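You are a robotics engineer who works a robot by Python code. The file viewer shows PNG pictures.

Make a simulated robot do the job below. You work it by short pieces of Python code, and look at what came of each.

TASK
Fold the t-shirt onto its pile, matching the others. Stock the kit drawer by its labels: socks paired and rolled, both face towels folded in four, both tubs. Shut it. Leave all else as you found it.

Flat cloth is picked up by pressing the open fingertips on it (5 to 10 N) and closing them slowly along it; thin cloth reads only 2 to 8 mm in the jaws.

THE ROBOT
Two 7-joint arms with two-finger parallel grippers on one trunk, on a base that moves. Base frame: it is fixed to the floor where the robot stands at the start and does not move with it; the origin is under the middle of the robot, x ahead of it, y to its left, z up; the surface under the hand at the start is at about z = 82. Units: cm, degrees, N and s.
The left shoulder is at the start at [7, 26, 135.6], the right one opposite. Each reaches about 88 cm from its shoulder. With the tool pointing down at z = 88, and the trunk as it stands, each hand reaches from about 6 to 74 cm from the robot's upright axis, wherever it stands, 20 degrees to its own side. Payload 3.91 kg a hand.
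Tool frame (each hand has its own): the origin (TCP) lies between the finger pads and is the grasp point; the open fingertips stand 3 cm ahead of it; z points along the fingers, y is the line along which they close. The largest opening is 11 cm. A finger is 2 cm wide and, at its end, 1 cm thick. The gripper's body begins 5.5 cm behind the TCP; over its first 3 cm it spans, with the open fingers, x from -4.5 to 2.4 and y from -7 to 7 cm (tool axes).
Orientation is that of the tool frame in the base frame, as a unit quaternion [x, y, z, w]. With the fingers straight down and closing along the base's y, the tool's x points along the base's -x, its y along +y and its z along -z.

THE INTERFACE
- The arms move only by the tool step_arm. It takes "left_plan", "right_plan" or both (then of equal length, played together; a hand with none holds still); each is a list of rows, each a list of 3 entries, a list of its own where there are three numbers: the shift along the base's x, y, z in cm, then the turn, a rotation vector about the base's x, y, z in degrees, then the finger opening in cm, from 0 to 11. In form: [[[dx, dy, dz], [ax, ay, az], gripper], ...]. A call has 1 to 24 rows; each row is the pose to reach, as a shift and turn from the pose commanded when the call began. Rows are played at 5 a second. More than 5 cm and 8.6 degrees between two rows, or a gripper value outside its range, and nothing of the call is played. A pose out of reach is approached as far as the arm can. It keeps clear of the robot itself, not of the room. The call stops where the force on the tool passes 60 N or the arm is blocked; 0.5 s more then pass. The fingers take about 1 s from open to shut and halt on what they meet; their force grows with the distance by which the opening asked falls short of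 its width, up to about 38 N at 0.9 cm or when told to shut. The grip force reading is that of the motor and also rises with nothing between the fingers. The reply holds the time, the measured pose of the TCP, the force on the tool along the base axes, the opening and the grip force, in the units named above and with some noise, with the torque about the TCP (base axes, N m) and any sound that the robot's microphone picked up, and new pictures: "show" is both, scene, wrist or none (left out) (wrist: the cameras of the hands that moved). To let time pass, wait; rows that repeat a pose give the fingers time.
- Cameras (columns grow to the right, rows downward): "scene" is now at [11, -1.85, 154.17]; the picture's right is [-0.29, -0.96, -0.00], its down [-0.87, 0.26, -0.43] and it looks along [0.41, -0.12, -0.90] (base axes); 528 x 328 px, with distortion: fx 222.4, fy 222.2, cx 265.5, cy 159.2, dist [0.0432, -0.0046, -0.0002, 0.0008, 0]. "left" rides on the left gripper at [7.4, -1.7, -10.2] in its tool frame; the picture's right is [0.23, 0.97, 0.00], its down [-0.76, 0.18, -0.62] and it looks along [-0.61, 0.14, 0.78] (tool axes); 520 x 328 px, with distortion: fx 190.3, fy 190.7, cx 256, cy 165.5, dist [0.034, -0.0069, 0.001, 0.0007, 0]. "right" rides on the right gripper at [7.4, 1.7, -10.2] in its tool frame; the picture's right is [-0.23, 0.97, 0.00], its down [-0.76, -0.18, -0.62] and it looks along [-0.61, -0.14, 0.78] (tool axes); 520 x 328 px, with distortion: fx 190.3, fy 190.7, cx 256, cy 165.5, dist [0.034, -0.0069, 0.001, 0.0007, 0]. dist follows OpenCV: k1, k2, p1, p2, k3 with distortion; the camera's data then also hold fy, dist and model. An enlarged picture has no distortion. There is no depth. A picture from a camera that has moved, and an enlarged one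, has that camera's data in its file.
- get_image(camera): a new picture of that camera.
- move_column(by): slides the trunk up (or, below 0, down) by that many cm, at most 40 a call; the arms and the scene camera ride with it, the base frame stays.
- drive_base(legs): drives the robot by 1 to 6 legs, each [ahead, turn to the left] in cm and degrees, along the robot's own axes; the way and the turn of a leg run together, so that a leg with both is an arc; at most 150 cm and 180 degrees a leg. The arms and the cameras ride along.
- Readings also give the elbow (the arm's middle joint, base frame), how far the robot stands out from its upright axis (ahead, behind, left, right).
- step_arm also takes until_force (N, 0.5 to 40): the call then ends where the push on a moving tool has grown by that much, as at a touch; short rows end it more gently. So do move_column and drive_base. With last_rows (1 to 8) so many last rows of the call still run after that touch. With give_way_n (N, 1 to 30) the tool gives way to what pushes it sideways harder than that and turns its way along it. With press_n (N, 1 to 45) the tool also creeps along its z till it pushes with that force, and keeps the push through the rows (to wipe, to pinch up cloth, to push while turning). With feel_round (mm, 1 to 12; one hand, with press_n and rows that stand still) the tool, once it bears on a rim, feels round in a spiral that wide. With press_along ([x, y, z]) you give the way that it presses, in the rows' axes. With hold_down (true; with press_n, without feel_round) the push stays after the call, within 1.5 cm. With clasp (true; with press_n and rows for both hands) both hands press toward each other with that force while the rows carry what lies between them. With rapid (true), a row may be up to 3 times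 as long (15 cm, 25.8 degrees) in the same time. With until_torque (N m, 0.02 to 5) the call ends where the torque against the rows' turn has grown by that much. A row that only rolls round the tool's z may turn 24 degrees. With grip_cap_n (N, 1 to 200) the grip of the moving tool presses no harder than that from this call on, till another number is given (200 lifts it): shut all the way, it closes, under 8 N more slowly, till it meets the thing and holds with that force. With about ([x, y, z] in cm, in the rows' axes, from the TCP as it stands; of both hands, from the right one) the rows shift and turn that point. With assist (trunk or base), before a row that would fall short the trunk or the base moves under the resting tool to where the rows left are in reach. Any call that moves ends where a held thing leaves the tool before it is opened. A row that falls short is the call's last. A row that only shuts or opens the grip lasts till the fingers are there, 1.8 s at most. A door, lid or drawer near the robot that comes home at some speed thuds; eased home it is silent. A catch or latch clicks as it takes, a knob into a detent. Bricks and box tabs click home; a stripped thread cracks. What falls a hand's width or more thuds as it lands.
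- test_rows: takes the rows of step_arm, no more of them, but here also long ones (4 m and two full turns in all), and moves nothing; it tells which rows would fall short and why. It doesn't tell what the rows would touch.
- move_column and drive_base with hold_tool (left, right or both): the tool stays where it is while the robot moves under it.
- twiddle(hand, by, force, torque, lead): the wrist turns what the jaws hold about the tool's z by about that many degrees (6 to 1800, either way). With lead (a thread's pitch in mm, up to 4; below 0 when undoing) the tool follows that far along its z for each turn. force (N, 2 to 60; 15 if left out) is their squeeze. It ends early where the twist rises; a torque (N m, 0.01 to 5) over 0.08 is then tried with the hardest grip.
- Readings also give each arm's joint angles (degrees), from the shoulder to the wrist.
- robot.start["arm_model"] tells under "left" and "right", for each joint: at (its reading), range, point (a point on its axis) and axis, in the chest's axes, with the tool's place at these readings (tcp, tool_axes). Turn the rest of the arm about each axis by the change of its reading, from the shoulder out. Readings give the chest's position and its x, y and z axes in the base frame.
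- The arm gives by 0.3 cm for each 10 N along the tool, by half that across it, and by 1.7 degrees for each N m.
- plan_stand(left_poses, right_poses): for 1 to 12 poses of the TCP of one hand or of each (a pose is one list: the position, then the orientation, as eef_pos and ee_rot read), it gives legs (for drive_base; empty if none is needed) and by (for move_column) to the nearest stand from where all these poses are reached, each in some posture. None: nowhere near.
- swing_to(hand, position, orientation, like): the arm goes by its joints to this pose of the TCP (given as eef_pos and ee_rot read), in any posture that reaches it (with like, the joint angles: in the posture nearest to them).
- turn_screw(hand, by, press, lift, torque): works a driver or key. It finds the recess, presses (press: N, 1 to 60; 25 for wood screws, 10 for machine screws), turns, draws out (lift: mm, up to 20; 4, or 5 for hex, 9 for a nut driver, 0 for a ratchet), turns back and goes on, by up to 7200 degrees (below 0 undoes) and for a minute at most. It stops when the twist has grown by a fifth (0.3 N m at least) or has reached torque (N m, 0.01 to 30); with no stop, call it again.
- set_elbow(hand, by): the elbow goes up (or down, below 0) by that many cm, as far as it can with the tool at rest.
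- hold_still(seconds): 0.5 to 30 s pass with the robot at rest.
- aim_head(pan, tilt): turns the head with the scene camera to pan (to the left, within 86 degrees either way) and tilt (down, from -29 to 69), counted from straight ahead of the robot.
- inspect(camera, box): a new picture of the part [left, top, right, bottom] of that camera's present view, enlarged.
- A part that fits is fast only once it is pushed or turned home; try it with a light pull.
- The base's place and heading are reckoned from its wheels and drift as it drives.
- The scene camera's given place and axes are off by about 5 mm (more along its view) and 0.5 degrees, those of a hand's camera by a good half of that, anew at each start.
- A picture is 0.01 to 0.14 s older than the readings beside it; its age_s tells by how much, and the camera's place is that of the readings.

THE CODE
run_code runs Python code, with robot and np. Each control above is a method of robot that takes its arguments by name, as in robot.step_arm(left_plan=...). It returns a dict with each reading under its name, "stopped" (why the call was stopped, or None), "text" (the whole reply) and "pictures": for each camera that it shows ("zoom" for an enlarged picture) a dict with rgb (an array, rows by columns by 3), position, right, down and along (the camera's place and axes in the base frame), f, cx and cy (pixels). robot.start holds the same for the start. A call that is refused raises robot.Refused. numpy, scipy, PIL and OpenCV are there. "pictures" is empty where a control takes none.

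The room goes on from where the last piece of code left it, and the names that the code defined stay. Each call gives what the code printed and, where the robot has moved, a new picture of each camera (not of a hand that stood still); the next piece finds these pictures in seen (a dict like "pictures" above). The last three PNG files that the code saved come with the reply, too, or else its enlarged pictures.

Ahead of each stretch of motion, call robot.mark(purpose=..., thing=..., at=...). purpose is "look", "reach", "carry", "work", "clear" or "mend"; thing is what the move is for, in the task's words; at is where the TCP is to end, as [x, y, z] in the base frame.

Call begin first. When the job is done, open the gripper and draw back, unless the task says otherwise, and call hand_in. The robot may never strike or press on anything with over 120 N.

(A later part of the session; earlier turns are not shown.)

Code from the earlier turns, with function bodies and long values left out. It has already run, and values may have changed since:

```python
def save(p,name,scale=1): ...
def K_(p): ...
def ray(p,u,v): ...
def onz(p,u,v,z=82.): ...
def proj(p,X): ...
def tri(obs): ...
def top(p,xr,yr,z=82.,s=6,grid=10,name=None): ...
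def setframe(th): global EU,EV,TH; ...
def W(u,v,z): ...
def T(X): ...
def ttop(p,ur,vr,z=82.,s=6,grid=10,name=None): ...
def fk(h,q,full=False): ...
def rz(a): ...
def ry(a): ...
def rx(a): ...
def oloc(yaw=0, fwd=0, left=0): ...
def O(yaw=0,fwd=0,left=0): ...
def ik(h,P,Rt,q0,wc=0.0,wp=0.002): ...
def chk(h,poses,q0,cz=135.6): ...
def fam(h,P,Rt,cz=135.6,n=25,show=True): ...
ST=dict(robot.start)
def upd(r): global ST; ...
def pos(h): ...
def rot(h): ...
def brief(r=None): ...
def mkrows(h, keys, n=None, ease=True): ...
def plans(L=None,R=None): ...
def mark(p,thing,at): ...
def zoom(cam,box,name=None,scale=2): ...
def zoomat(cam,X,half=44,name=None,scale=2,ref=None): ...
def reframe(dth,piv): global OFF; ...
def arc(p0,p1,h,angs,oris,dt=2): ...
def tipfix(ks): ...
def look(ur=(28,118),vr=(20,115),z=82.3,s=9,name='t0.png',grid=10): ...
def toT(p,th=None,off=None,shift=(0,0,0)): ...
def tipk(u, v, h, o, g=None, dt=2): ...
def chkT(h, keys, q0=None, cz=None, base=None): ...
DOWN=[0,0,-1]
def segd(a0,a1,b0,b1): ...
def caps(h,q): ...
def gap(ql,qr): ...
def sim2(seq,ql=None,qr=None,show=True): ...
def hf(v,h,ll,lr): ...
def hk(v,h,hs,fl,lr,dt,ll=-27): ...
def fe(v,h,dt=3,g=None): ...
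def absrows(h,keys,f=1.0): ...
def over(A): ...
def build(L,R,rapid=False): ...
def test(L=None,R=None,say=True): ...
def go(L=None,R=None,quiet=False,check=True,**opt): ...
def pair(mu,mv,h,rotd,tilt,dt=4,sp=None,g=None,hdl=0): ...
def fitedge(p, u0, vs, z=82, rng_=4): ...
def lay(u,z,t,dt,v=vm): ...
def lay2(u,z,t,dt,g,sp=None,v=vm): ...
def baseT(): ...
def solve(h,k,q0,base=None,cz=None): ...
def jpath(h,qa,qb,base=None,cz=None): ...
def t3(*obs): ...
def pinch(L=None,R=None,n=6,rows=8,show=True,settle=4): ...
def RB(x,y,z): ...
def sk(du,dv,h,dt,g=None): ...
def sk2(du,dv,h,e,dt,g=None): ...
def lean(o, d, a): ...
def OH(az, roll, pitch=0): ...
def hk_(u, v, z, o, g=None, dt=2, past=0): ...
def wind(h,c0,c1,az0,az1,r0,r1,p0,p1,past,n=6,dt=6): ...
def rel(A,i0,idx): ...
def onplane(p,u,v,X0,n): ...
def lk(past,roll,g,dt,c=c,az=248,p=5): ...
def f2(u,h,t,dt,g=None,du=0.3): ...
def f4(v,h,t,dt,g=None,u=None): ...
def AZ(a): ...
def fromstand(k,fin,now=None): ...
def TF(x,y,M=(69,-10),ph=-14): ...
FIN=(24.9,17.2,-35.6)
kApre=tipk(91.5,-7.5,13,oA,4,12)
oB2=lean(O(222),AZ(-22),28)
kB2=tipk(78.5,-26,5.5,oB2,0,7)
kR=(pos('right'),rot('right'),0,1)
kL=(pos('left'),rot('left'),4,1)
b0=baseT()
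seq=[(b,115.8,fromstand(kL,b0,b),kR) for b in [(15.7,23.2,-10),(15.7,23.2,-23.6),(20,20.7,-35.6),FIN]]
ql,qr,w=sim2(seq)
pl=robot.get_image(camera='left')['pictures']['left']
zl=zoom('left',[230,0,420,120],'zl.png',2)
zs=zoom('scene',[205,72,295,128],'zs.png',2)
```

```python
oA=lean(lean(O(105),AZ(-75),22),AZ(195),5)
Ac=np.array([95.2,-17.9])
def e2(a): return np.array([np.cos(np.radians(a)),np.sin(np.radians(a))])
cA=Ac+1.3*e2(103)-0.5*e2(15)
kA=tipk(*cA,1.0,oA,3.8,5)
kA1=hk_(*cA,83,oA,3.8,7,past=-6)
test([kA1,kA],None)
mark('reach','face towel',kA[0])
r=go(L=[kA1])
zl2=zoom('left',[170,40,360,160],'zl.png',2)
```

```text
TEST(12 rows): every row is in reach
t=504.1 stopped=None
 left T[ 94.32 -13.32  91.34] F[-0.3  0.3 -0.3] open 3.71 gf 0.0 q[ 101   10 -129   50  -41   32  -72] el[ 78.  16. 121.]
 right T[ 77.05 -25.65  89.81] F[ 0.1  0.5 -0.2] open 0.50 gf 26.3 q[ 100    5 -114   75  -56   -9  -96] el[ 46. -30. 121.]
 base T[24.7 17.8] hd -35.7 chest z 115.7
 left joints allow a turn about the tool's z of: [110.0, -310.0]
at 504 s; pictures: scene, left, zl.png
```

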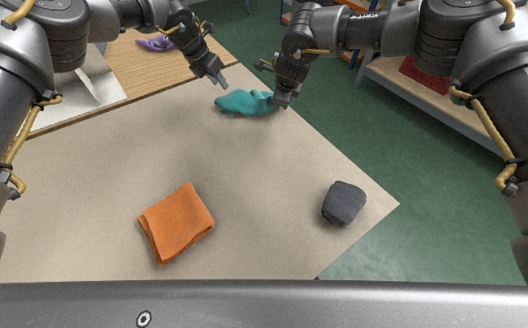

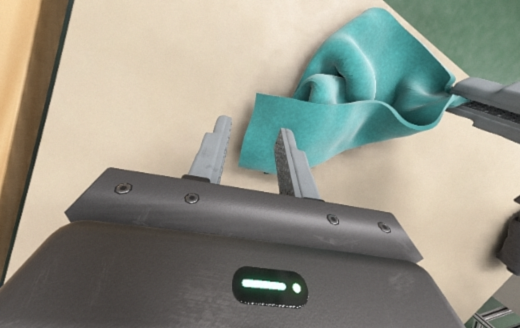

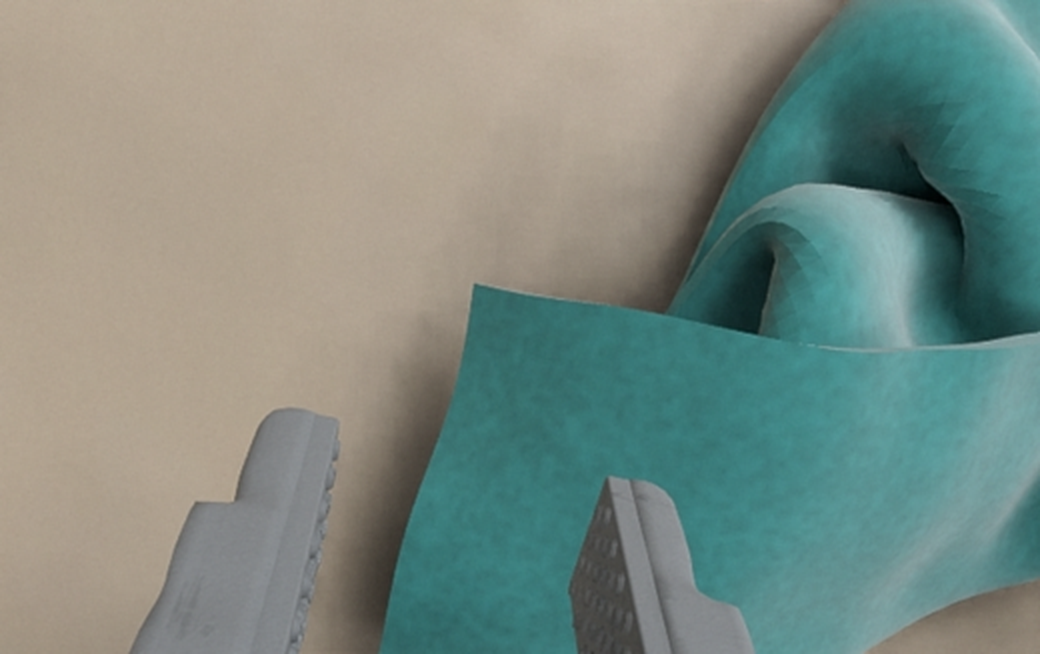

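```python
A3=t3((zl,260/2,183/2),(zl2,474/2,284/2))
t3((zl,540/2,143/2),(zl2,810/2,184/2))
t3((zl,660/2,200/2),(zl2,945/2,200/2))
# heights along the two edges by epipolar search
def edge_pts(pts1,pts2):
    P2=np.array(pts2,float)/2
    d=np.r_[0,np.cumsum(np.linalg.norm(np.diff(P2,axis=0),axis=1))]; s=np.linspace(0,d[-1],400); C=np.c_[np.interp(s,d,P2[:,0]),np.interp(s,d,P2[:,1])]
    for a in pts1:
        best=min(((np.min(np.linalg.norm(C-np.array(proj(zl2,onz(zl,a[0]/2,a[1]/2,z))),axis=1)),z) for z in np.arange(82,89,0.1)))
        print(a,np.round(T(onz(zl,a[0]/2,a[1]/2,best[1])),2),round(best[0],2))
edge_pts([(360,192),(450,210),(540,240)],[(474,284),(560,298),(665,314),(760,336),(830,349),(950,345)])
edge_pts([(235,260),(190,337),(150,410)],[(474,284),(465,350),(440,440),(410,520),(383,650)])
```

```text
[ 95.19 -17.69  83.97] [0.04 0.04]
[ 90.95 -21.64  84.98] [0.09 0.09]
[ 88.   -23.13  83.81] [0.05 0.05]
(360, 192) [ 93.38 -18.25  85.6 ] 0.45
(450, 210) [ 91.76 -18.69  86.7 ] 0.51
(540, 240) [ 90.06 -19.15  87.3 ] 0.59
(235, 260) [ 94.71 -16.14  84.1 ] 0.19
(190, 337) [ 94.51 -14.22  84.6 ] 0.3
(150, 410) [ 94.26 -12.37  85.5 ] 0.04
at 504 s; pictures: none, as the robot has not moved
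```

```python
cA=np.array([94.75,-16.55])
mark('reach','face towel',tipk(*cA,0.6,oA)[0])
r=go(L=[tipk(*cA,5,oA,4.2,2),tipk(*cA,1.3,oA,4.2,4)])
zl=zoom('left',[170,50,360,170],'zl0.png',1.5)
```

```text
t=505.8 stopped=None
 left T[ 94.71 -15.34  86.31] F[ 0.2 -0.3  5.1] open 4.21 gf 0.1 q[  93    4 -130   36  -39   36  -75] el[ 77.  13. 116.]
 right T[ 77.01 -25.62  89.86] F[ 0.   0.2 -0.4] open 0.50 gf 27.3 q[ 100    5 -114   75  -56   -9  -96] el[ 46. -30. 121.]
 base T[24.7 17.8] hd -35.7 chest z 115.7
 left joints allow a turn about the tool's z of: [110.0, -270.0]
at 506 s; pictures: scene, left, zl0.png
```

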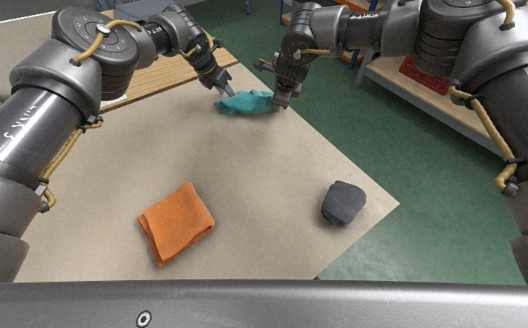

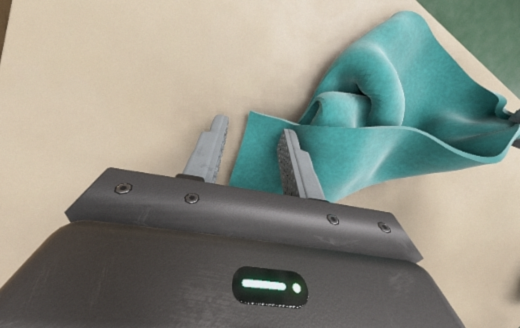

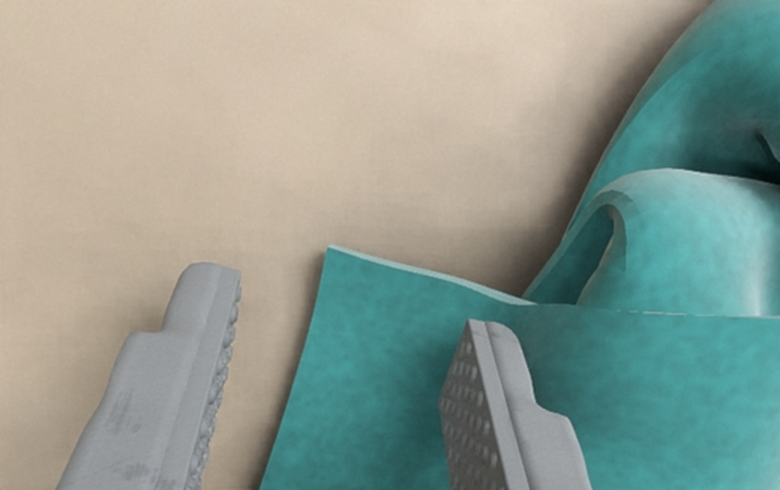

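```python
zs=zoom('scene',[205,78,265,115],'zs.png',2)
for z in [82.3,83,84,85]:
    X=onz(zl,329/1.5,246/1.5,z); print(z,np.round(T(X),2),np.round(2*np.array(proj(zs,X))))
o=rot('left'); P=pos('left')
for sy in (-1,1):
    for sx in (-1,1): print(sy,sx,np.round(T(P+o.apply([sx,sy*2.1,3])),2))
```

```text
82.3 [ 95.81 -17.93  82.3 ] [450. 300.]
83 [ 95.92 -17.91  83.  ] [442. 271.]
84 [ 96.06 -17.87  84.  ] [431. 228.]
85 [ 96.21 -17.83  85.  ] [419. 184.]
-1 -1 [ 96.5  -15.07  82.97]
-1 1 [ 97.05 -16.84  83.72]
1 -1 [ 92.46 -16.15  83.36]
1 1 [ 93.01 -17.92  84.12]
at 506 s; pictures: zs.png
```

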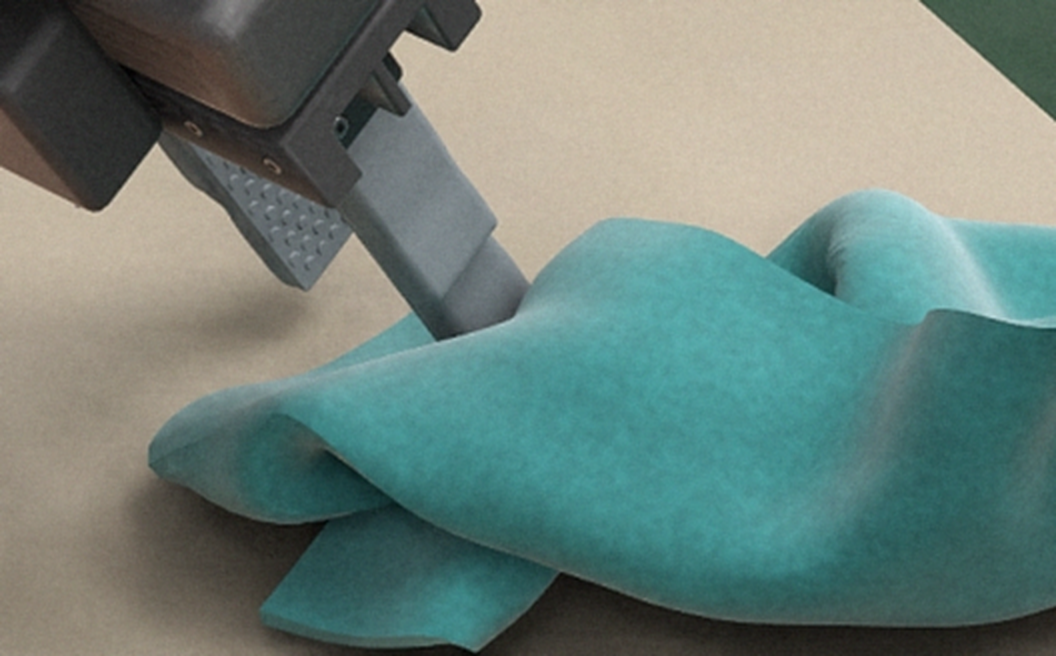

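```python
o=rot('left'); P=pos('left'); piv=P+o.apply([-1,2.1,3])
o2=lean(o,AZ(195),9); P2=piv-o2.apply([-1,2.1,3])-[0,0,0.15]
print(np.round(T(P2+o2.apply([-1,-2.1,3])),2))
t=test([(P2,o2,4.2,4)],None)
print(solve('left',(P2,o2),ST['left_joint angles']))
if 'every row' in t:
    mark('reach','face towel',P2)
    r=go(L=[(P2,o2,4.2,4)])
    zs=zoom('scene',[205,78,265,115],'zs.png',1.5)
```

```text
[ 96.39 -15.1   82.17]
TEST(4 rows): every row is in reach
(array([  88.14,    0.7 , -139.27,   21.32,  -27.63,   55.27,  -65.81]), np.float64(0.022763278793857773), np.float64(0.06916572191086308))
t=507.1 stopped=None
 left T[ 95.16 -15.22  85.78] F[0.  1.  5.4] open 4.22 gf 0.2 q[  87    0 -138   19  -31   56  -69] el[ 75.  11. 112.]
 right T[ 77.02 -25.63  89.85] F[0.1 0.1 0. ] open 0.50 gf 26.9 q[ 100    5 -114   75  -56   -9  -96] el[ 46. -30. 121.]
 base T[24.7 17.8] hd -35.7 chest z 115.7
 left joints allow a turn about the tool's z of: [120.0, -240.0]
at 507 s; pictures: scene, left, zs.png
```

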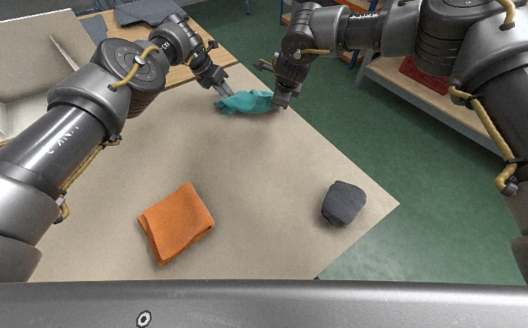

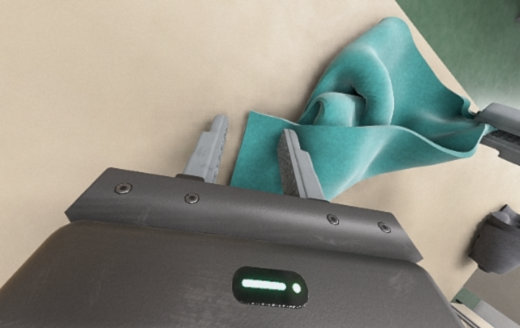

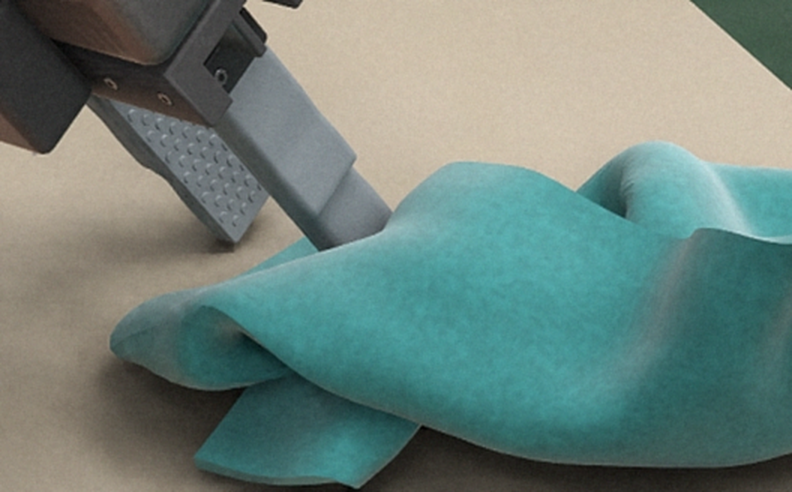

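```python
r=pinch(L=1.1*AZ(195),n=8,settle=2)
zs=zoom('scene',[205,78,265,115],'zs.png',1.2)
```

```text
t=511.0 stopped=None
 left T[ 93.9  -15.54  85.23] F[-2.4  1.2  6.9] open 0.00 gf 28.4 q[  88    1 -132   24  -36   50  -73] el[ 75.  11. 113.]
 right T[ 76.98 -25.61  89.9 ] F[-0.1  0.1 -0.6] open 0.50 gf 26.4 q[ 100    5 -114   75  -56   -9  -96] el[ 46. -30. 121.]
 base T[24.7 17.8] hd -35.7 chest z 115.7
 left_mean force: [-1.88, 1.36, 6.8]
 right_mean force: [-0.14, 0.07, -0.38]
 left joints allow a turn about the tool's z of: [120.0, -250.0]
at 511 s; pictures: scene, left, zl.png, zs.png
```

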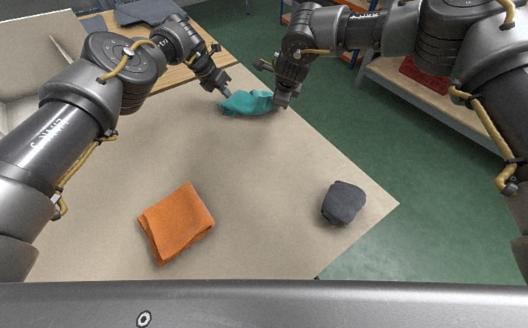

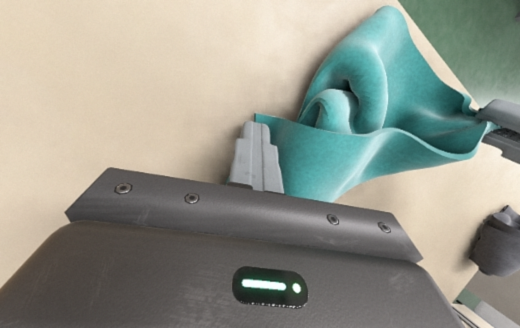

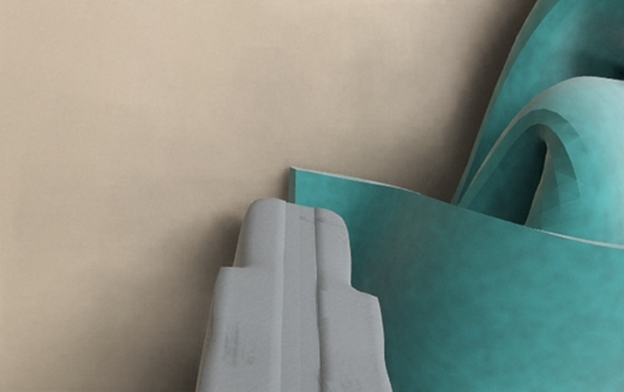

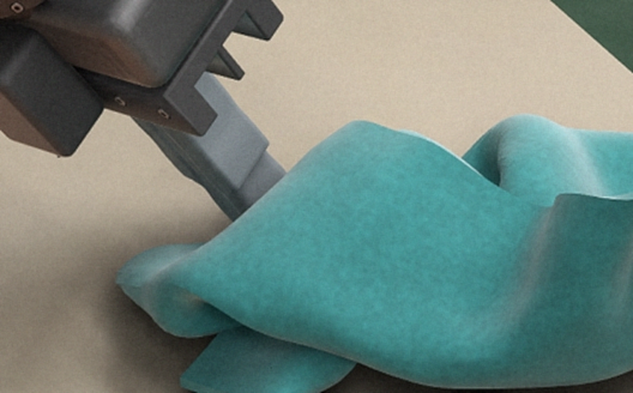

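```python
zl=zoom('left',[200,80,340,168],'zl.png',2)
for px in [(256,113),(256,120),(272,116),(285,121),(300,125)]:
    pl=seen['left']; print(px,np.round(T(onz(pl,*px,82.3)),2))
print(np.round(T(pos('left')+3*rot('left').apply([0,0,1])),2))
oA=lean(lean(O(125),AZ(-42),17),AZ(225),2)
oA2=lean(lean(O(143),AZ(-38),16),AZ(233),4)
for k in [tipk(92.4,-16.5,0.6,oA),tipk(95.6,-13.3,0.5,oA),tipk(95.7,-15.7,0.5,oA2)]:
    print(solve('left',k,ST['left_joint angles']))
```

```text
(256, 113) [ 94.2  -18.26  82.3 ]
(256, 120) [ 93.96 -17.79  82.3 ]
(272, 116) [ 92.88 -18.66  82.3 ]
(285, 121) [ 91.64 -18.82  82.3 ]
(300, 125) [ 90.18 -19.15  82.3 ]
[ 93.53 -16.82  82.54]
(array([  92.63,   -1.02, -122.09,   38.62,  -55.49,   16.93,  -59.88]), np.float64(0.002568726929077262), np.float64(0.009826221111843229))
(array([  92.68,    3.43, -122.32,   39.39,  -54.54,   17.61,  -63.24]), np.float64(0.0030354694989189815), np.float64(0.01059607686865649))
(array([  89.77,   -5.35, -132.39,   22.51,  -52.04,   31.53,  -45.27]), np.float64(0.012487901060954825), np.float64(0.043383397280807))
at 511 s; pictures: zl.png
```

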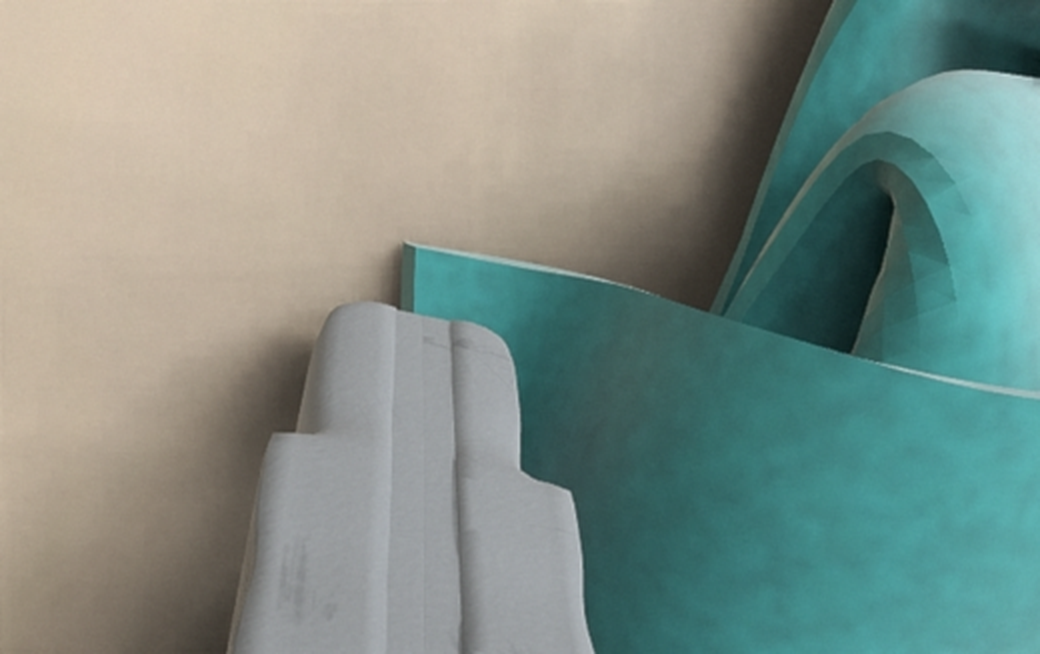

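```python
oA=lean(lean(O(130),AZ(-42),17),AZ(225),1)
k1=tipk(92.9,-17.25,0.9,oA,0,3); k2=tipk(95.8,-13.8,0.6,oA,0,6)
mark('mend','face towel',k2[0])
r=go(L=[(pos('left')+[0,0,1.0],None,0,1),tipk(93.2,-17.1,1.5,oA,0,3),k1],quiet=True)
r=go(L=[(None,None,0,4)],press_n=5,press_along=DOWN,check=False)
r=go(L=[(pos('left')+4.5*AZ(50),None,0,7)],press_n=5,press_along=DOWN,check=False)
zl=zoom('left',[170,50,360,170],'zl.png',1.6)
zs=zoom('scene',[195,72,275,122],'zs.png',1.5)
```

```text
t=514.0 stopped=None
 left T[ 92.4  -16.62  85.42] F[-0.4  0.5  4.2] open 0.00 gf 27.7 q[  92   -5 -126   31  -55   22  -57] el[ 73.   8. 115.]
 right T[ 77.01 -25.62  89.85] F[ 0.   0.5 -0.1] open 0.50 gf 26.2 q[ 100    5 -114   75  -56   -9  -96] el[ 46. -30. 121.]
 base T[24.7 17.8] hd -35.7 chest z 115.7
 left_mean force: [-0.21, 0.49, 3.37]
 right_mean force: [0.05, 0.41, -0.01]
 left joints allow a turn about the tool's z of: [130.0, -240.0]
t=515.8 stopped=None
 left T[ 95.26 -13.29  85.4 ] F[-1.8  0.4  5.5] open 0.00 gf 28.0 q[  92    1 -125   36  -54   20  -59] el[ 75.  11. 116.]
 right T[ 77.   -25.61  89.87] F[-0.1  0.5 -0.2] open 0.50 gf 25.9 q[ 100    5 -114   75  -56   -9  -96] el[ 46. -30. 121.]
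 base T[24.7 17.8] hd -35.7 chest z 115.7
 left joints allow a turn about the tool's z of: [130.0, -260.0]
at 516 s; pictures: scene, left, zl.png, zs.png
```

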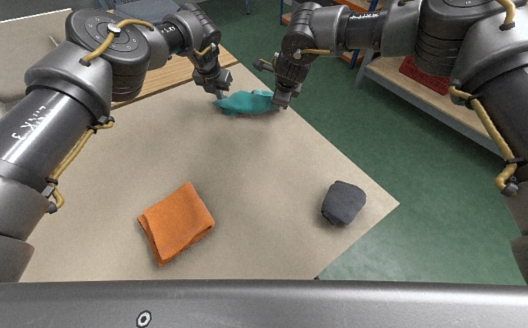

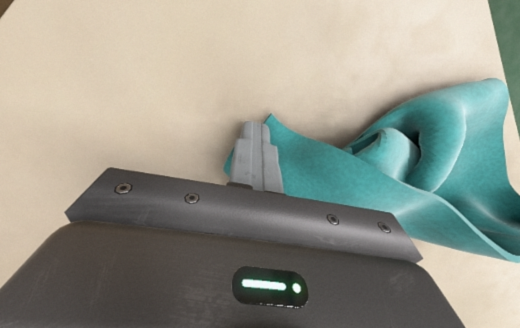

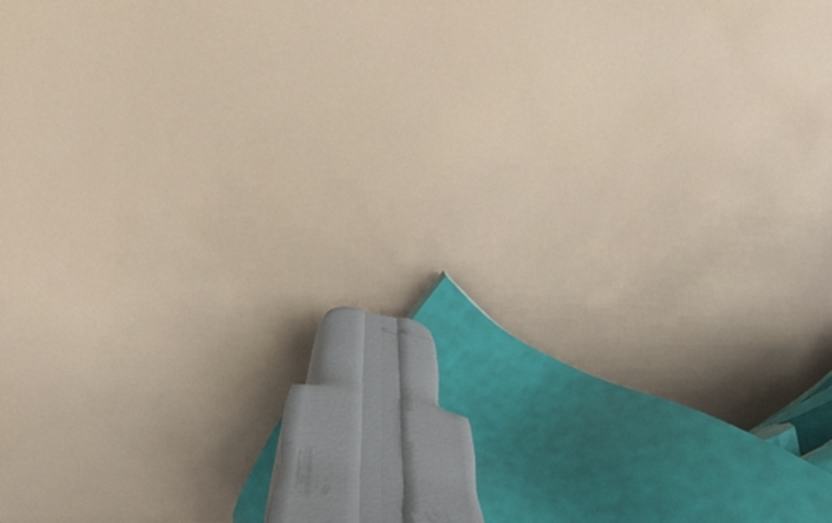

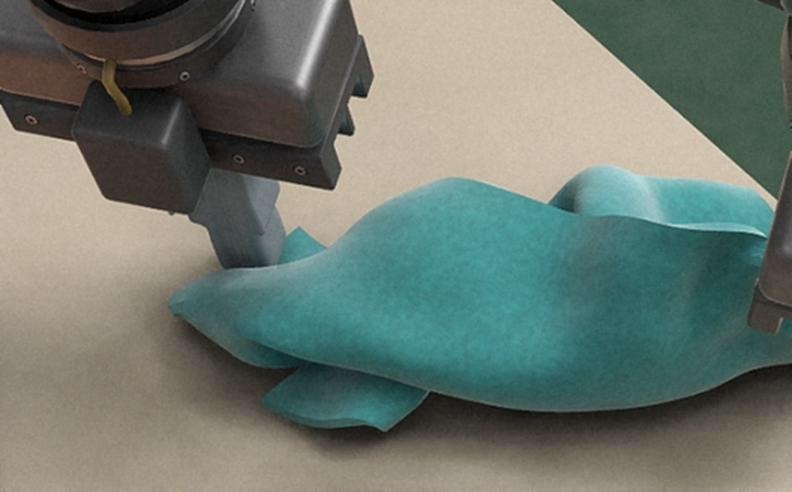

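```python
t3((zl,443/1.6,272/1.6),(zs,300/1.5,227/1.5))
pl=seen['left']
ttop(pl,(86,102),(-24,-6),z=82.4,s=40,grid=2,name='tt.png')
for z in [82.4,83,84]:
    print(z,[np.round(T(onz(zl,a/1.6,b/1.6,z))[:2],2) for a,b in [(443,272),(410,316),(278,422),(510,335),(600,380)]])
t3((zl,700/1.6,410/1.6),(zs,400/1.5,192/1.5))
t3((zl,600/1.6,380/1.6),(zs,355/1.5,222/1.5))
t3((zl,510/1.6,335/1.6),(zs,328/1.5,247/1.5))
```

```text
[ 96.47 -15.95  82.64] [0.2 0.2]
82.4 [array([ 96.5 , -15.78]), array([ 96.24, -14.87]), array([ 96.17, -11.8 ]), array([ 94.88, -16.1 ]), array([ 93.17, -16.97])]
83 [array([ 96.6 , -15.76]), array([ 96.35, -14.89]), array([ 96.28, -11.94]), array([ 95.04, -16.07]), array([ 93.4, -16.9])]
84 [array([ 96.76, -15.73]), array([ 96.53, -14.92]), array([ 96.46, -12.17]), array([ 95.31, -16.02]), array([ 93.79, -16.79])]
[ 92.8  -18.08  85.34] [0.48 0.48]
[ 93.78 -16.95  84.13] [0.18 0.18]
[ 94.88 -16.25  82.64] [0.17 0.17]
at 516 s; pictures: tt.png
```

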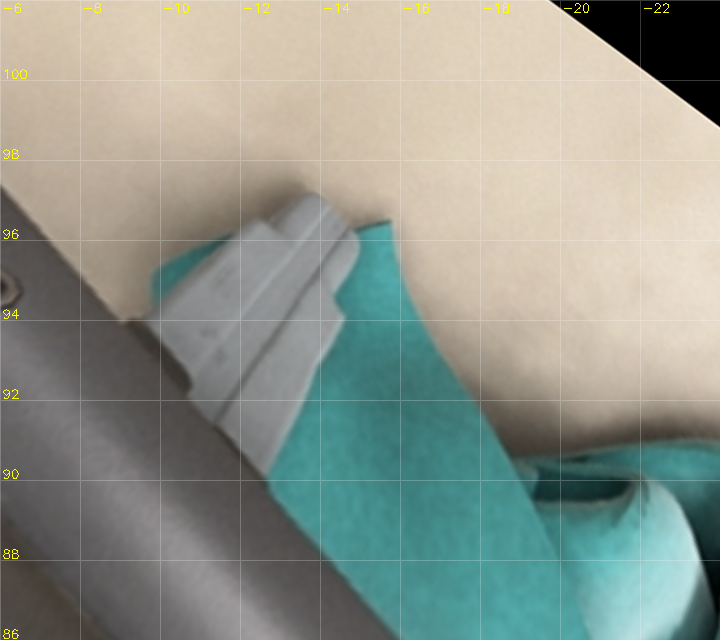

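```python
oA=lean(lean(O(106),AZ(-74),21),AZ(196),3.5)
cA=np.array([96.5,-15.8])+1.15*e2(106)+0.9*e2(196)
k=tipk(*cA,0.9,oA,4.4,3)
mark('reach','face towel',k[0])
r=go(L=[(pos('left')+[0,0,1.5],None,0.8,1),tipk(*cA,3.2,oA,4.4,5),k],quiet=True)
r=go(L=[(None,None,None,4)],press_n=7,press_along=DOWN,check=False)
zl=zoom('left',[170,50,360,170],'zl.png',1.6)
zs=zoom('scene',[195,72,275,122],'zs.png',1.5)
o=rot('left'); P=pos('left')
for sy in (-1,1):
    for sx in (-1,1): print(sy,sx,np.round(T(P+o.apply([sx,sy*2.2,3])),2))
```

```text
t=519.3 stopped=None
 left T[ 95.21 -13.72  85.42] F[-0.4  0.1  5.7] open 4.42 gf 0.3 q[  92    6 -126   38  -43   31  -78] el[ 77.  14. 115.]
 right T[ 77.   -25.61  89.86] F[ 0.1  0.3 -0.1] open 0.50 gf 26.5 q[ 100    5 -114   75  -56   -9  -96] el[ 46. -30. 121.]
 base T[24.7 17.8] hd -35.7 chest z 115.7
 left_mean force: [-0.28, 0.16, 4.28]
 right_mean force: [0.15, 0.17, -0.14]
 left joints allow a turn about the tool's z of: [110.0, -270.0]
-1 -1 [ 97.17 -13.31  82.13]
-1 1 [ 97.73 -15.09  82.85]
1 -1 [ 92.95 -14.53  82.41]
1 1 [ 93.51 -16.31  83.12]
at 519 s; pictures: scene, left, zl.png, zs.png
```

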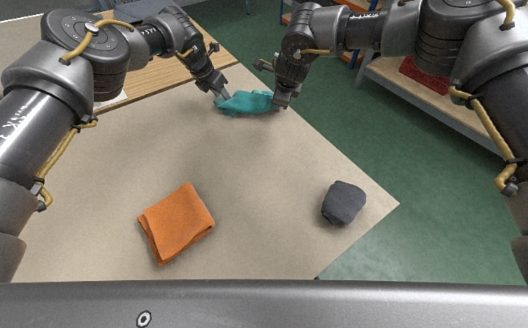

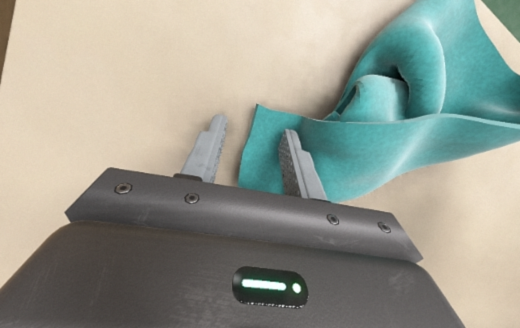

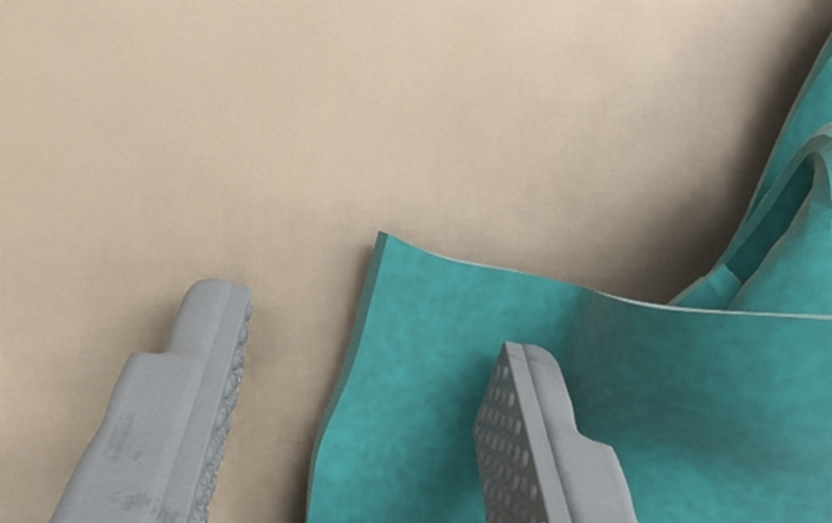

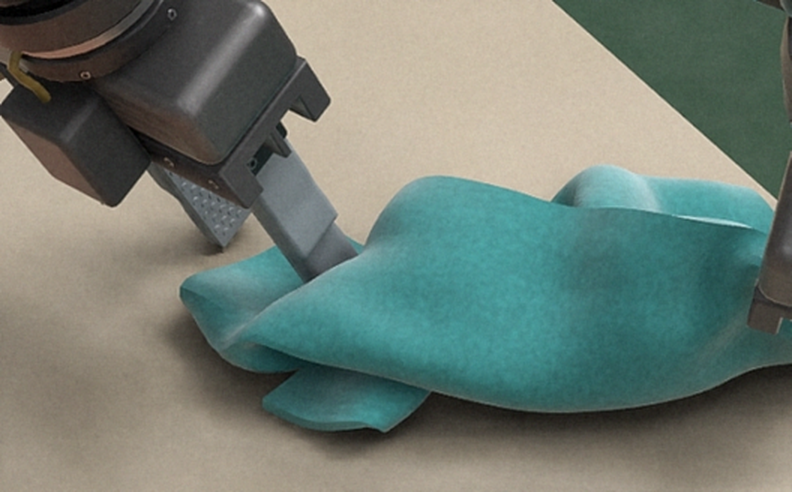

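```python
r=pinch(L=1.5*AZ(196),n=8,settle=2)
```

```text
t=527.1 stopped=None
 left T[ 93.8  -14.14  85.5 ] F[1.2 0.1 8.2] open 0.58 gf 4.3 q[  93    7 -124   44  -44   26  -76] el[ 78.  14. 116.]
 right T[ 77.   -25.6   89.88] F[ 0.3  0.1 -0.5] open 0.50 gf 26.8 q[ 100    5 -114   75  -56   -9  -96] el[ 46. -30. 121.]
 base T[24.7 17.8] hd -35.7 chest z 115.7
 left_mean force: [1.24, 0.0, 8.27]
 right_mean force: [0.28, 0.09, -0.38]
 left joints allow a turn about the tool's z of: [110.0, -290.0]
at 527 s; pictures: scene, left, zl.png
```

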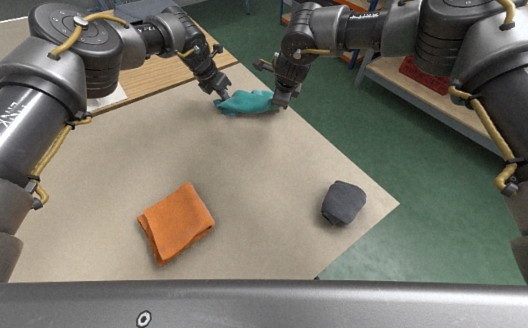

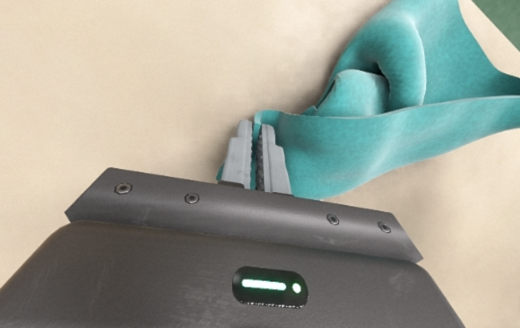

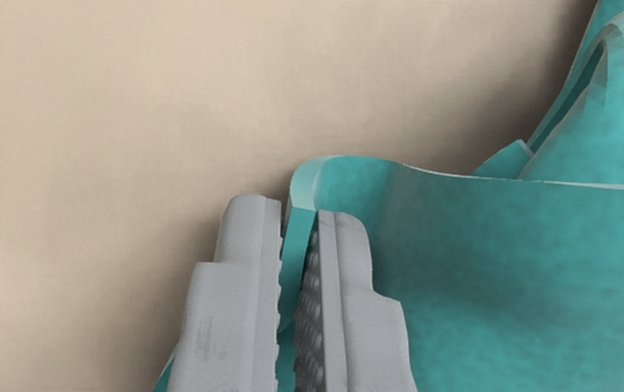

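```python
M=(67,-9); PH=-24
def tf(x,y): return TF(x,y,M,PH)
def oL(l,dy=0): return lean(O(180+PH+dy),AZ(PH),l)
def oR(l,dy=0): return lean(O(270+PH+dy),AZ(PH),l)
KL=[(None,None,0,3),tipk(92.5,-12.5,6,lean(O(116),AZ(-62),22),0,3),tipk(*tf(16,11.2),31,oL(22),0,8)]
KR=[(None,None,0,3),tipk(78,-26,9,lean(O(226),AZ(-22),28),0,3),tipk(*tf(16,-11.2),31,oR(22),0,8)]
b=baseT()
ql,qr,w=sim2([(b,115.7,a,c) for a,c in zip(KL[1:],KR[1:])])
for cz in (115.7,122):
    sim2([(b,cz,tipk(*tf(x,11.2),h,oL(l)),tipk(*tf(x,-11.2),h,oR(l))) for x,h,l in [(8,23,20),(-4,14,12),(-14,7,5),(-6,11,0),(6,1.8,-12)]],ql,qr)
mark('work','face towel',KL[-1][0])
r=go(L=KL,R=KR)
```

```text
(np.float64(24.656344086433016), np.float64(17.75092102309148), np.float64(-35.72706994604574)) 115.7 [ 92 -12  91] L [  99   15 -114   65  -54    8  -64] 0.0 0.0 R [ 103    7 -111   77  -59   -7 -100] 0.0 0.0 gap 7.8
(np.float64(24.656344086433016), np.float64(17.75092102309148), np.float64(-35.72706994604574)) 115.7 [ 85  -5 116] L [ 133   13 -119   84  -73   22  -11] 0.0 0.0 R [ 128   -2 -120   61  -66   31 -125] 0.0 0.0 gap 5.0
(np.float64(24.656344086433016), np.float64(17.75092102309148), np.float64(-35.72706994604574)) 115.7 [ 78  -2 108] L [ 132   16 -119  109  -67   14   10] 0.0 0.0 R [ 126    8 -115   93  -62   16 -106] 0.0 0.0 gap 5.0
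(np.float64(24.656344086433016), np.float64(17.75092102309148), np.float64(-35.72706994604574)) 115.7 [67  3 99] L [ 126   14 -116  130  -62    7   33] 0.0 0.0 R [ 122   13 -115  118  -61    8  -88] 0.0 0.0 gap 5.0
(np.float64(24.656344086433016), np.float64(17.75092102309148), np.float64(-35.72706994604574)) 115.7 [59  7 92] L [ 118    6 -116  141  -58   -2   51] 0.0 0.0 R [ 115   11 -116  133  -60    0  -74] 0.0 0.0 gap 5.0
(np.float64(24.656344086433016), np.float64(17.75092102309148), np.float64(-35.72706994604574)) 115.7 [66  4 96] L [ 120   17 -116  125  -60   14   27] 0.0 0.0 R [ 118   11 -116  112  -61   18  -93] 0.0 0.0 gap 5.0
(np.float64(24.656344086433016), np.float64(17.75092102309148), np.float64(-35.72706994604574)) 115.7 [78 -1 87] L [ 104   13 -126   85  -60   29   -7] 0.0 0.0 R [ 103   -8 -135   59  -60   44 -123] 0.0 0.0 gap 5.0
(np.float64(24.656344086433016), np.float64(17.75092102309148), np.float64(-35.72706994604574)) 122 [ 78  -2 108] L [ 125   16 -120  111  -66    5   13] 0.0 0.0 R [ 119    9 -116   95  -61    8 -104] 0.0 0.0 gap 5.0
(np.float64(24.656344086433016), np.float64(17.75092102309148), np.float64(-35.72706994604574)) 122 [67  3 99] L [ 117   12 -119  129  -63   -3   34] 0.0 0.0 R [ 113   12 -117  118  -61   -1  -88] 0.0 0.0 gap 5.0
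(np.float64(24.656344086433016), np.float64(17.75092102309148), np.float64(-35.72706994604574)) 122 [59  7 92] L [ 107    4 -121  138  -62  -13   49] 0.0 0.0 R [ 105   10 -119  130  -61  -10  -76] 0.0 0.0 gap 5.0
(np.float64(24.656344086433016), np.float64(17.75092102309148), np.float64(-35.72706994604574)) 122 [66  4 96] L [ 111   16 -118  124  -61    5   26] 0.0 0.0 R [ 109   11 -117  111  -62   10  -94] 0.0 0.0 gap 5.0
(np.float64(24.656344086433016), np.float64(17.75092102309148), np.float64(-35.72706994604574)) 122 [78 -1 87] L [  96   12 -125   80  -60   24  -10] 0.0 0.0 R [  95  -10 -136   53  -60   40 -125] 0.0 0.1 gap 5.0
t=531.2 stopped=None
 left T[ 84.94  -4.79 115.49] F[-1.  -0.1  0.1] open 0.26 gf 38.0 q[ 134   14 -120   85  -72   22  -10] el[ 72.  23. 140.]
 right T[ 75.89 -25.36 115.85] F[ 0.8  0.3 -0.3] open 0.47 gf 25.4 q[ 126   -1 -114   60  -72   27 -128] el[ 43. -23. 137.]
 base T[24.7 17.8] hd -35.7 chest z 115.8
 left joints allow a turn about the tool's z of: [170.0, -180.0]
 right joints allow a turn about the tool's z of: [300.0, -70.0]
at 531 s; pictures: scene, right, left
```

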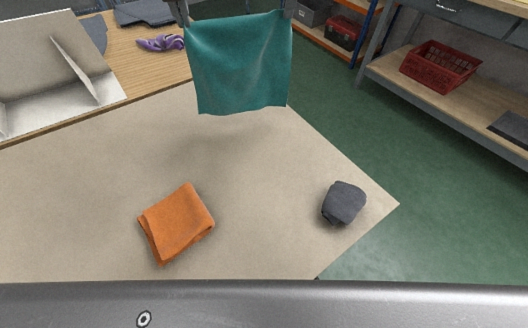

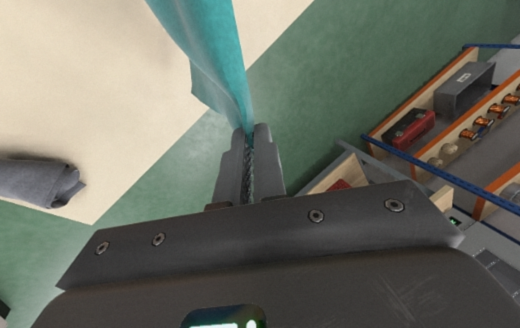

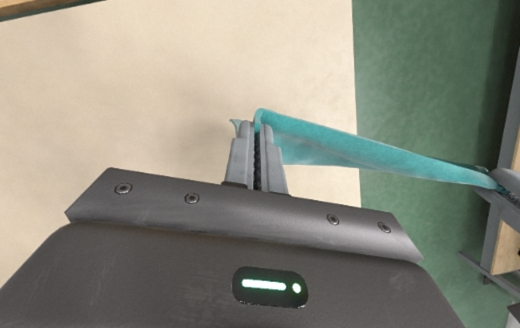

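```python
zs=zoom('scene',[140,0,340,124],'zs.png',2)
zl=zoom('left',[200,70,520,230],'zl.png',1.8)
zr=zoom('right',[150,40,350,165],'zr.png',1.6)
ps=seen['scene']
t3((ps,199,114),(seen['left'],229,120))
t3((ps,286,106),(seen['right'],191,93))
```

```text
[86.18 -2.13 88.99] [0.27 0.27]
[ 73.51 -25.23  89.37] [0.03 0.03]
at 534 s; pictures: zs.png, zl.png, zr.png
```

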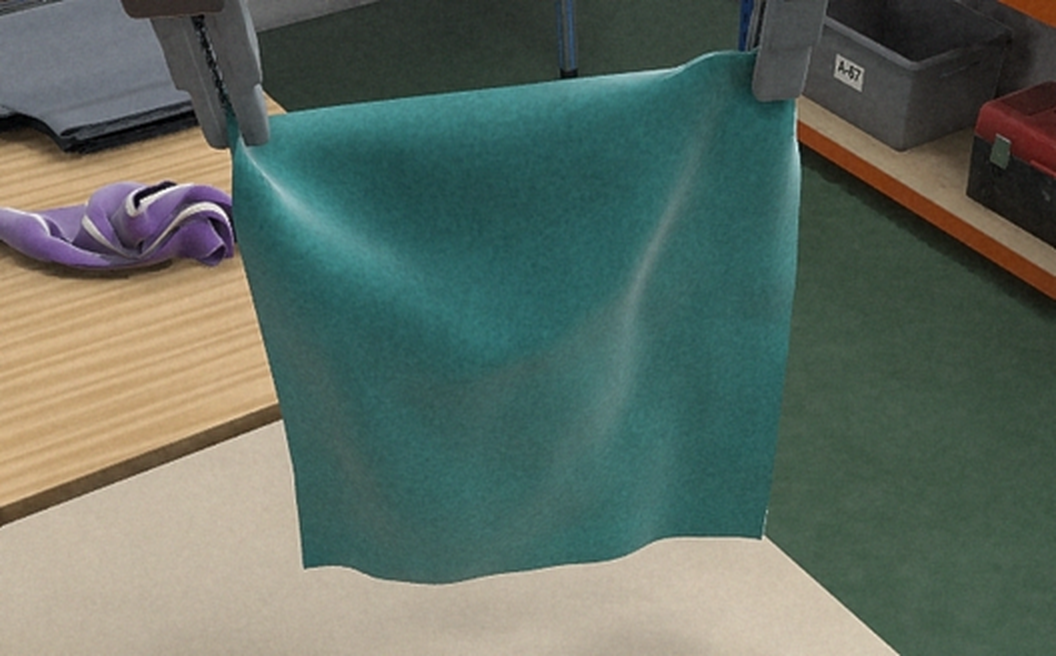

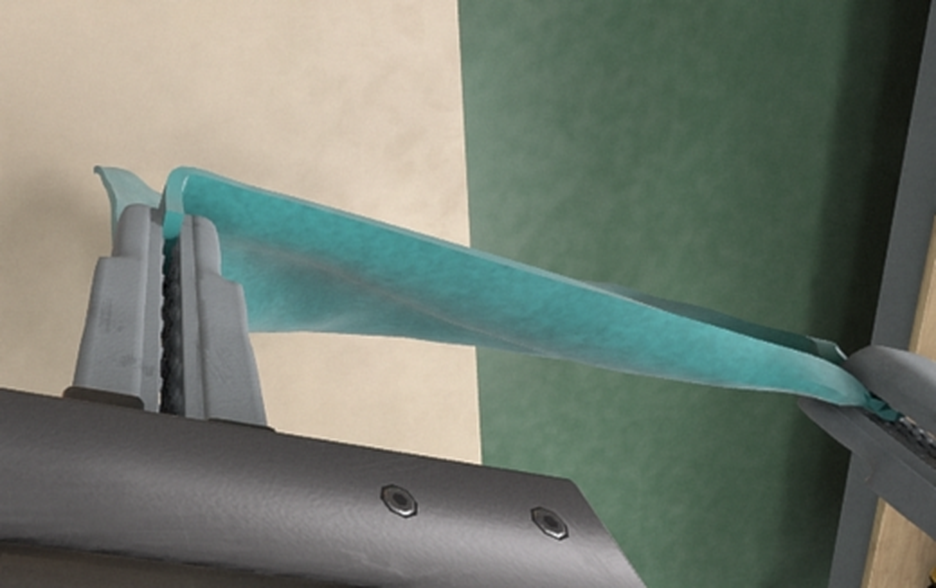

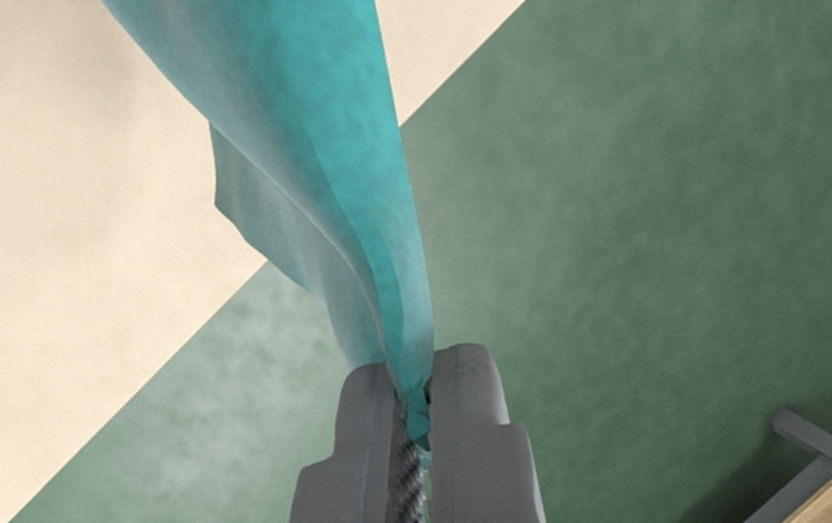

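```python
path=[(15,24.5,22,3),(9,20,20,3),(-2,13.5,14,4),(-13,6.5,10,5)]
KL=[tipk(*tf(x,11.15),h,oL(l),0,n) for x,h,l,n in path]
KR=[tipk(*tf(x,-11.15),h,oR(l),0,n) for x,h,l,n in path]
mark('work','face towel',KL[-1][0])
r=go(L=KL,R=KR)
zz=look((45,92),(-32,16),z=82.3,s=16,name='t0.png',grid=5)
```

```text
t=537.9 stopped=None
 left T[59.31  6.6  91.44] F[-0.5  0.5  0.5] open 0.26 gf 38.1 q[ 115    4 -114  143  -65   -7   56] el[ 74.  14. 130.]
 right T[ 50.25 -13.66  91.31] F[ 0.4  0.5 -0.4] open 0.46 gf 24.7 q[ 109   12 -110  135  -69   -7  -71] el[ 42. -33. 127.]
 base T[24.7 17.8] hd -35.7 chest z 115.7
 left joints allow a turn about the tool's z of: [230.0, -120.0]
 right joints allow a turn about the tool's z of: [240.0, -100.0]
at 538 s; pictures: scene, right, left, t0.png
```

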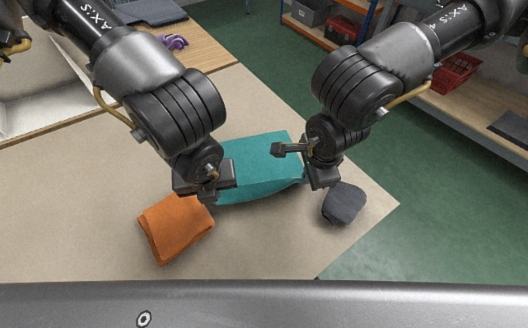

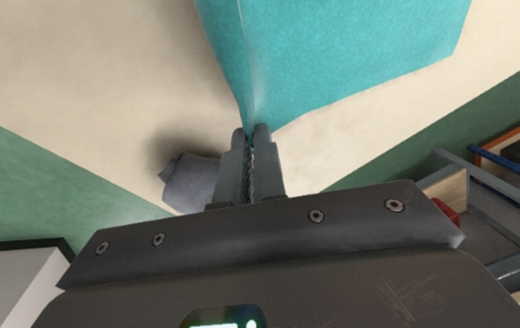

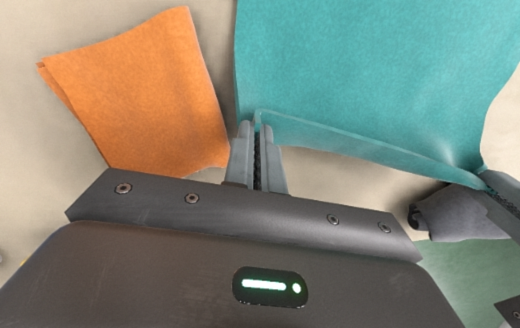

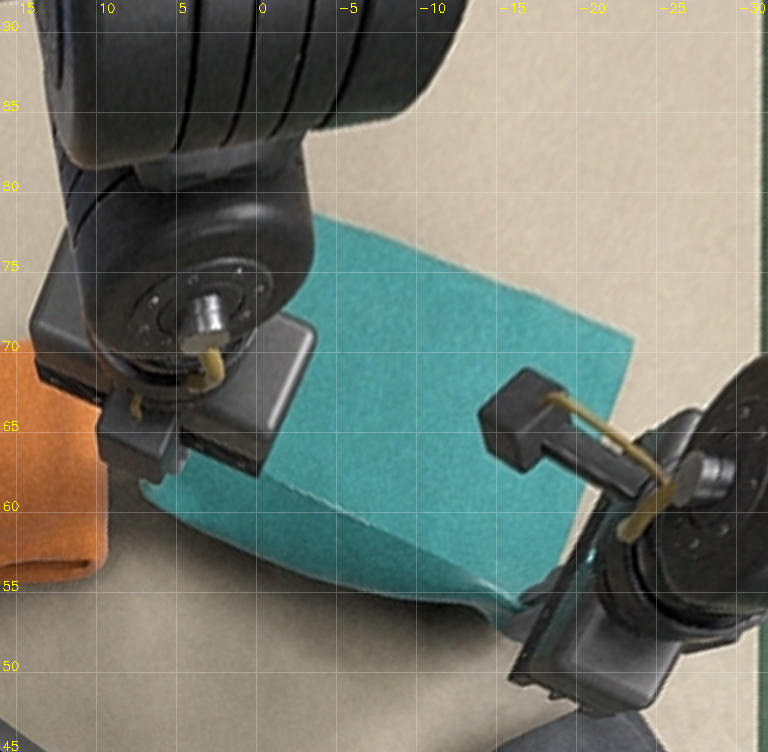

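```python
def itf(X):
    t=T(X); d=t[:2]-np.array(M); return np.round([d@e2(PH),d@e2(PH+90),t[2]],2)
ps,pl,pr=seen['scene'],seen['left'],seen['right']
for nm,p,px in [('scene FR',ps,(286,131)),('scene far',ps,(222,143)),('right FR',pr,(452,55)),('right far',pr,(471,0)),('right side',pr,(380,82)),('left side',pl,(237,0)),('left side',pl,(235,50)),('left side',pl,(237,95)),('l rightside',pl,(519,62))]:
    print(nm,itf(onz(p,*px,82.3)))
print(itf(W(70.7,-23.6,82.3)),itf(W(78.7,-3.6,82.3)))
save(pl,'l.png',2)
zs=zoom('scene',[190,115,340,215],'zs.png',2)
```

```text
scene FR [  8.78 -11.78  82.3 ]
scene far [ 7.95  8.73 82.3 ]
right FR [  8.94 -11.91  82.3 ]
right far [ 8.84 -7.5  82.3 ]
right side [  1.5  -12.48  82.3 ]
left side [-4.09 14.64 82.3 ]
left side [-7.53 14.2  82.3 ]
left side [-11.29  13.33  82.3 ]
l rightside [ -2.52 -12.6   82.3 ]
[  9.32 -11.83  82.3 ] [ 8.49  9.69 82.3 ]
at 538 s; pictures: l.png, zs.png
```

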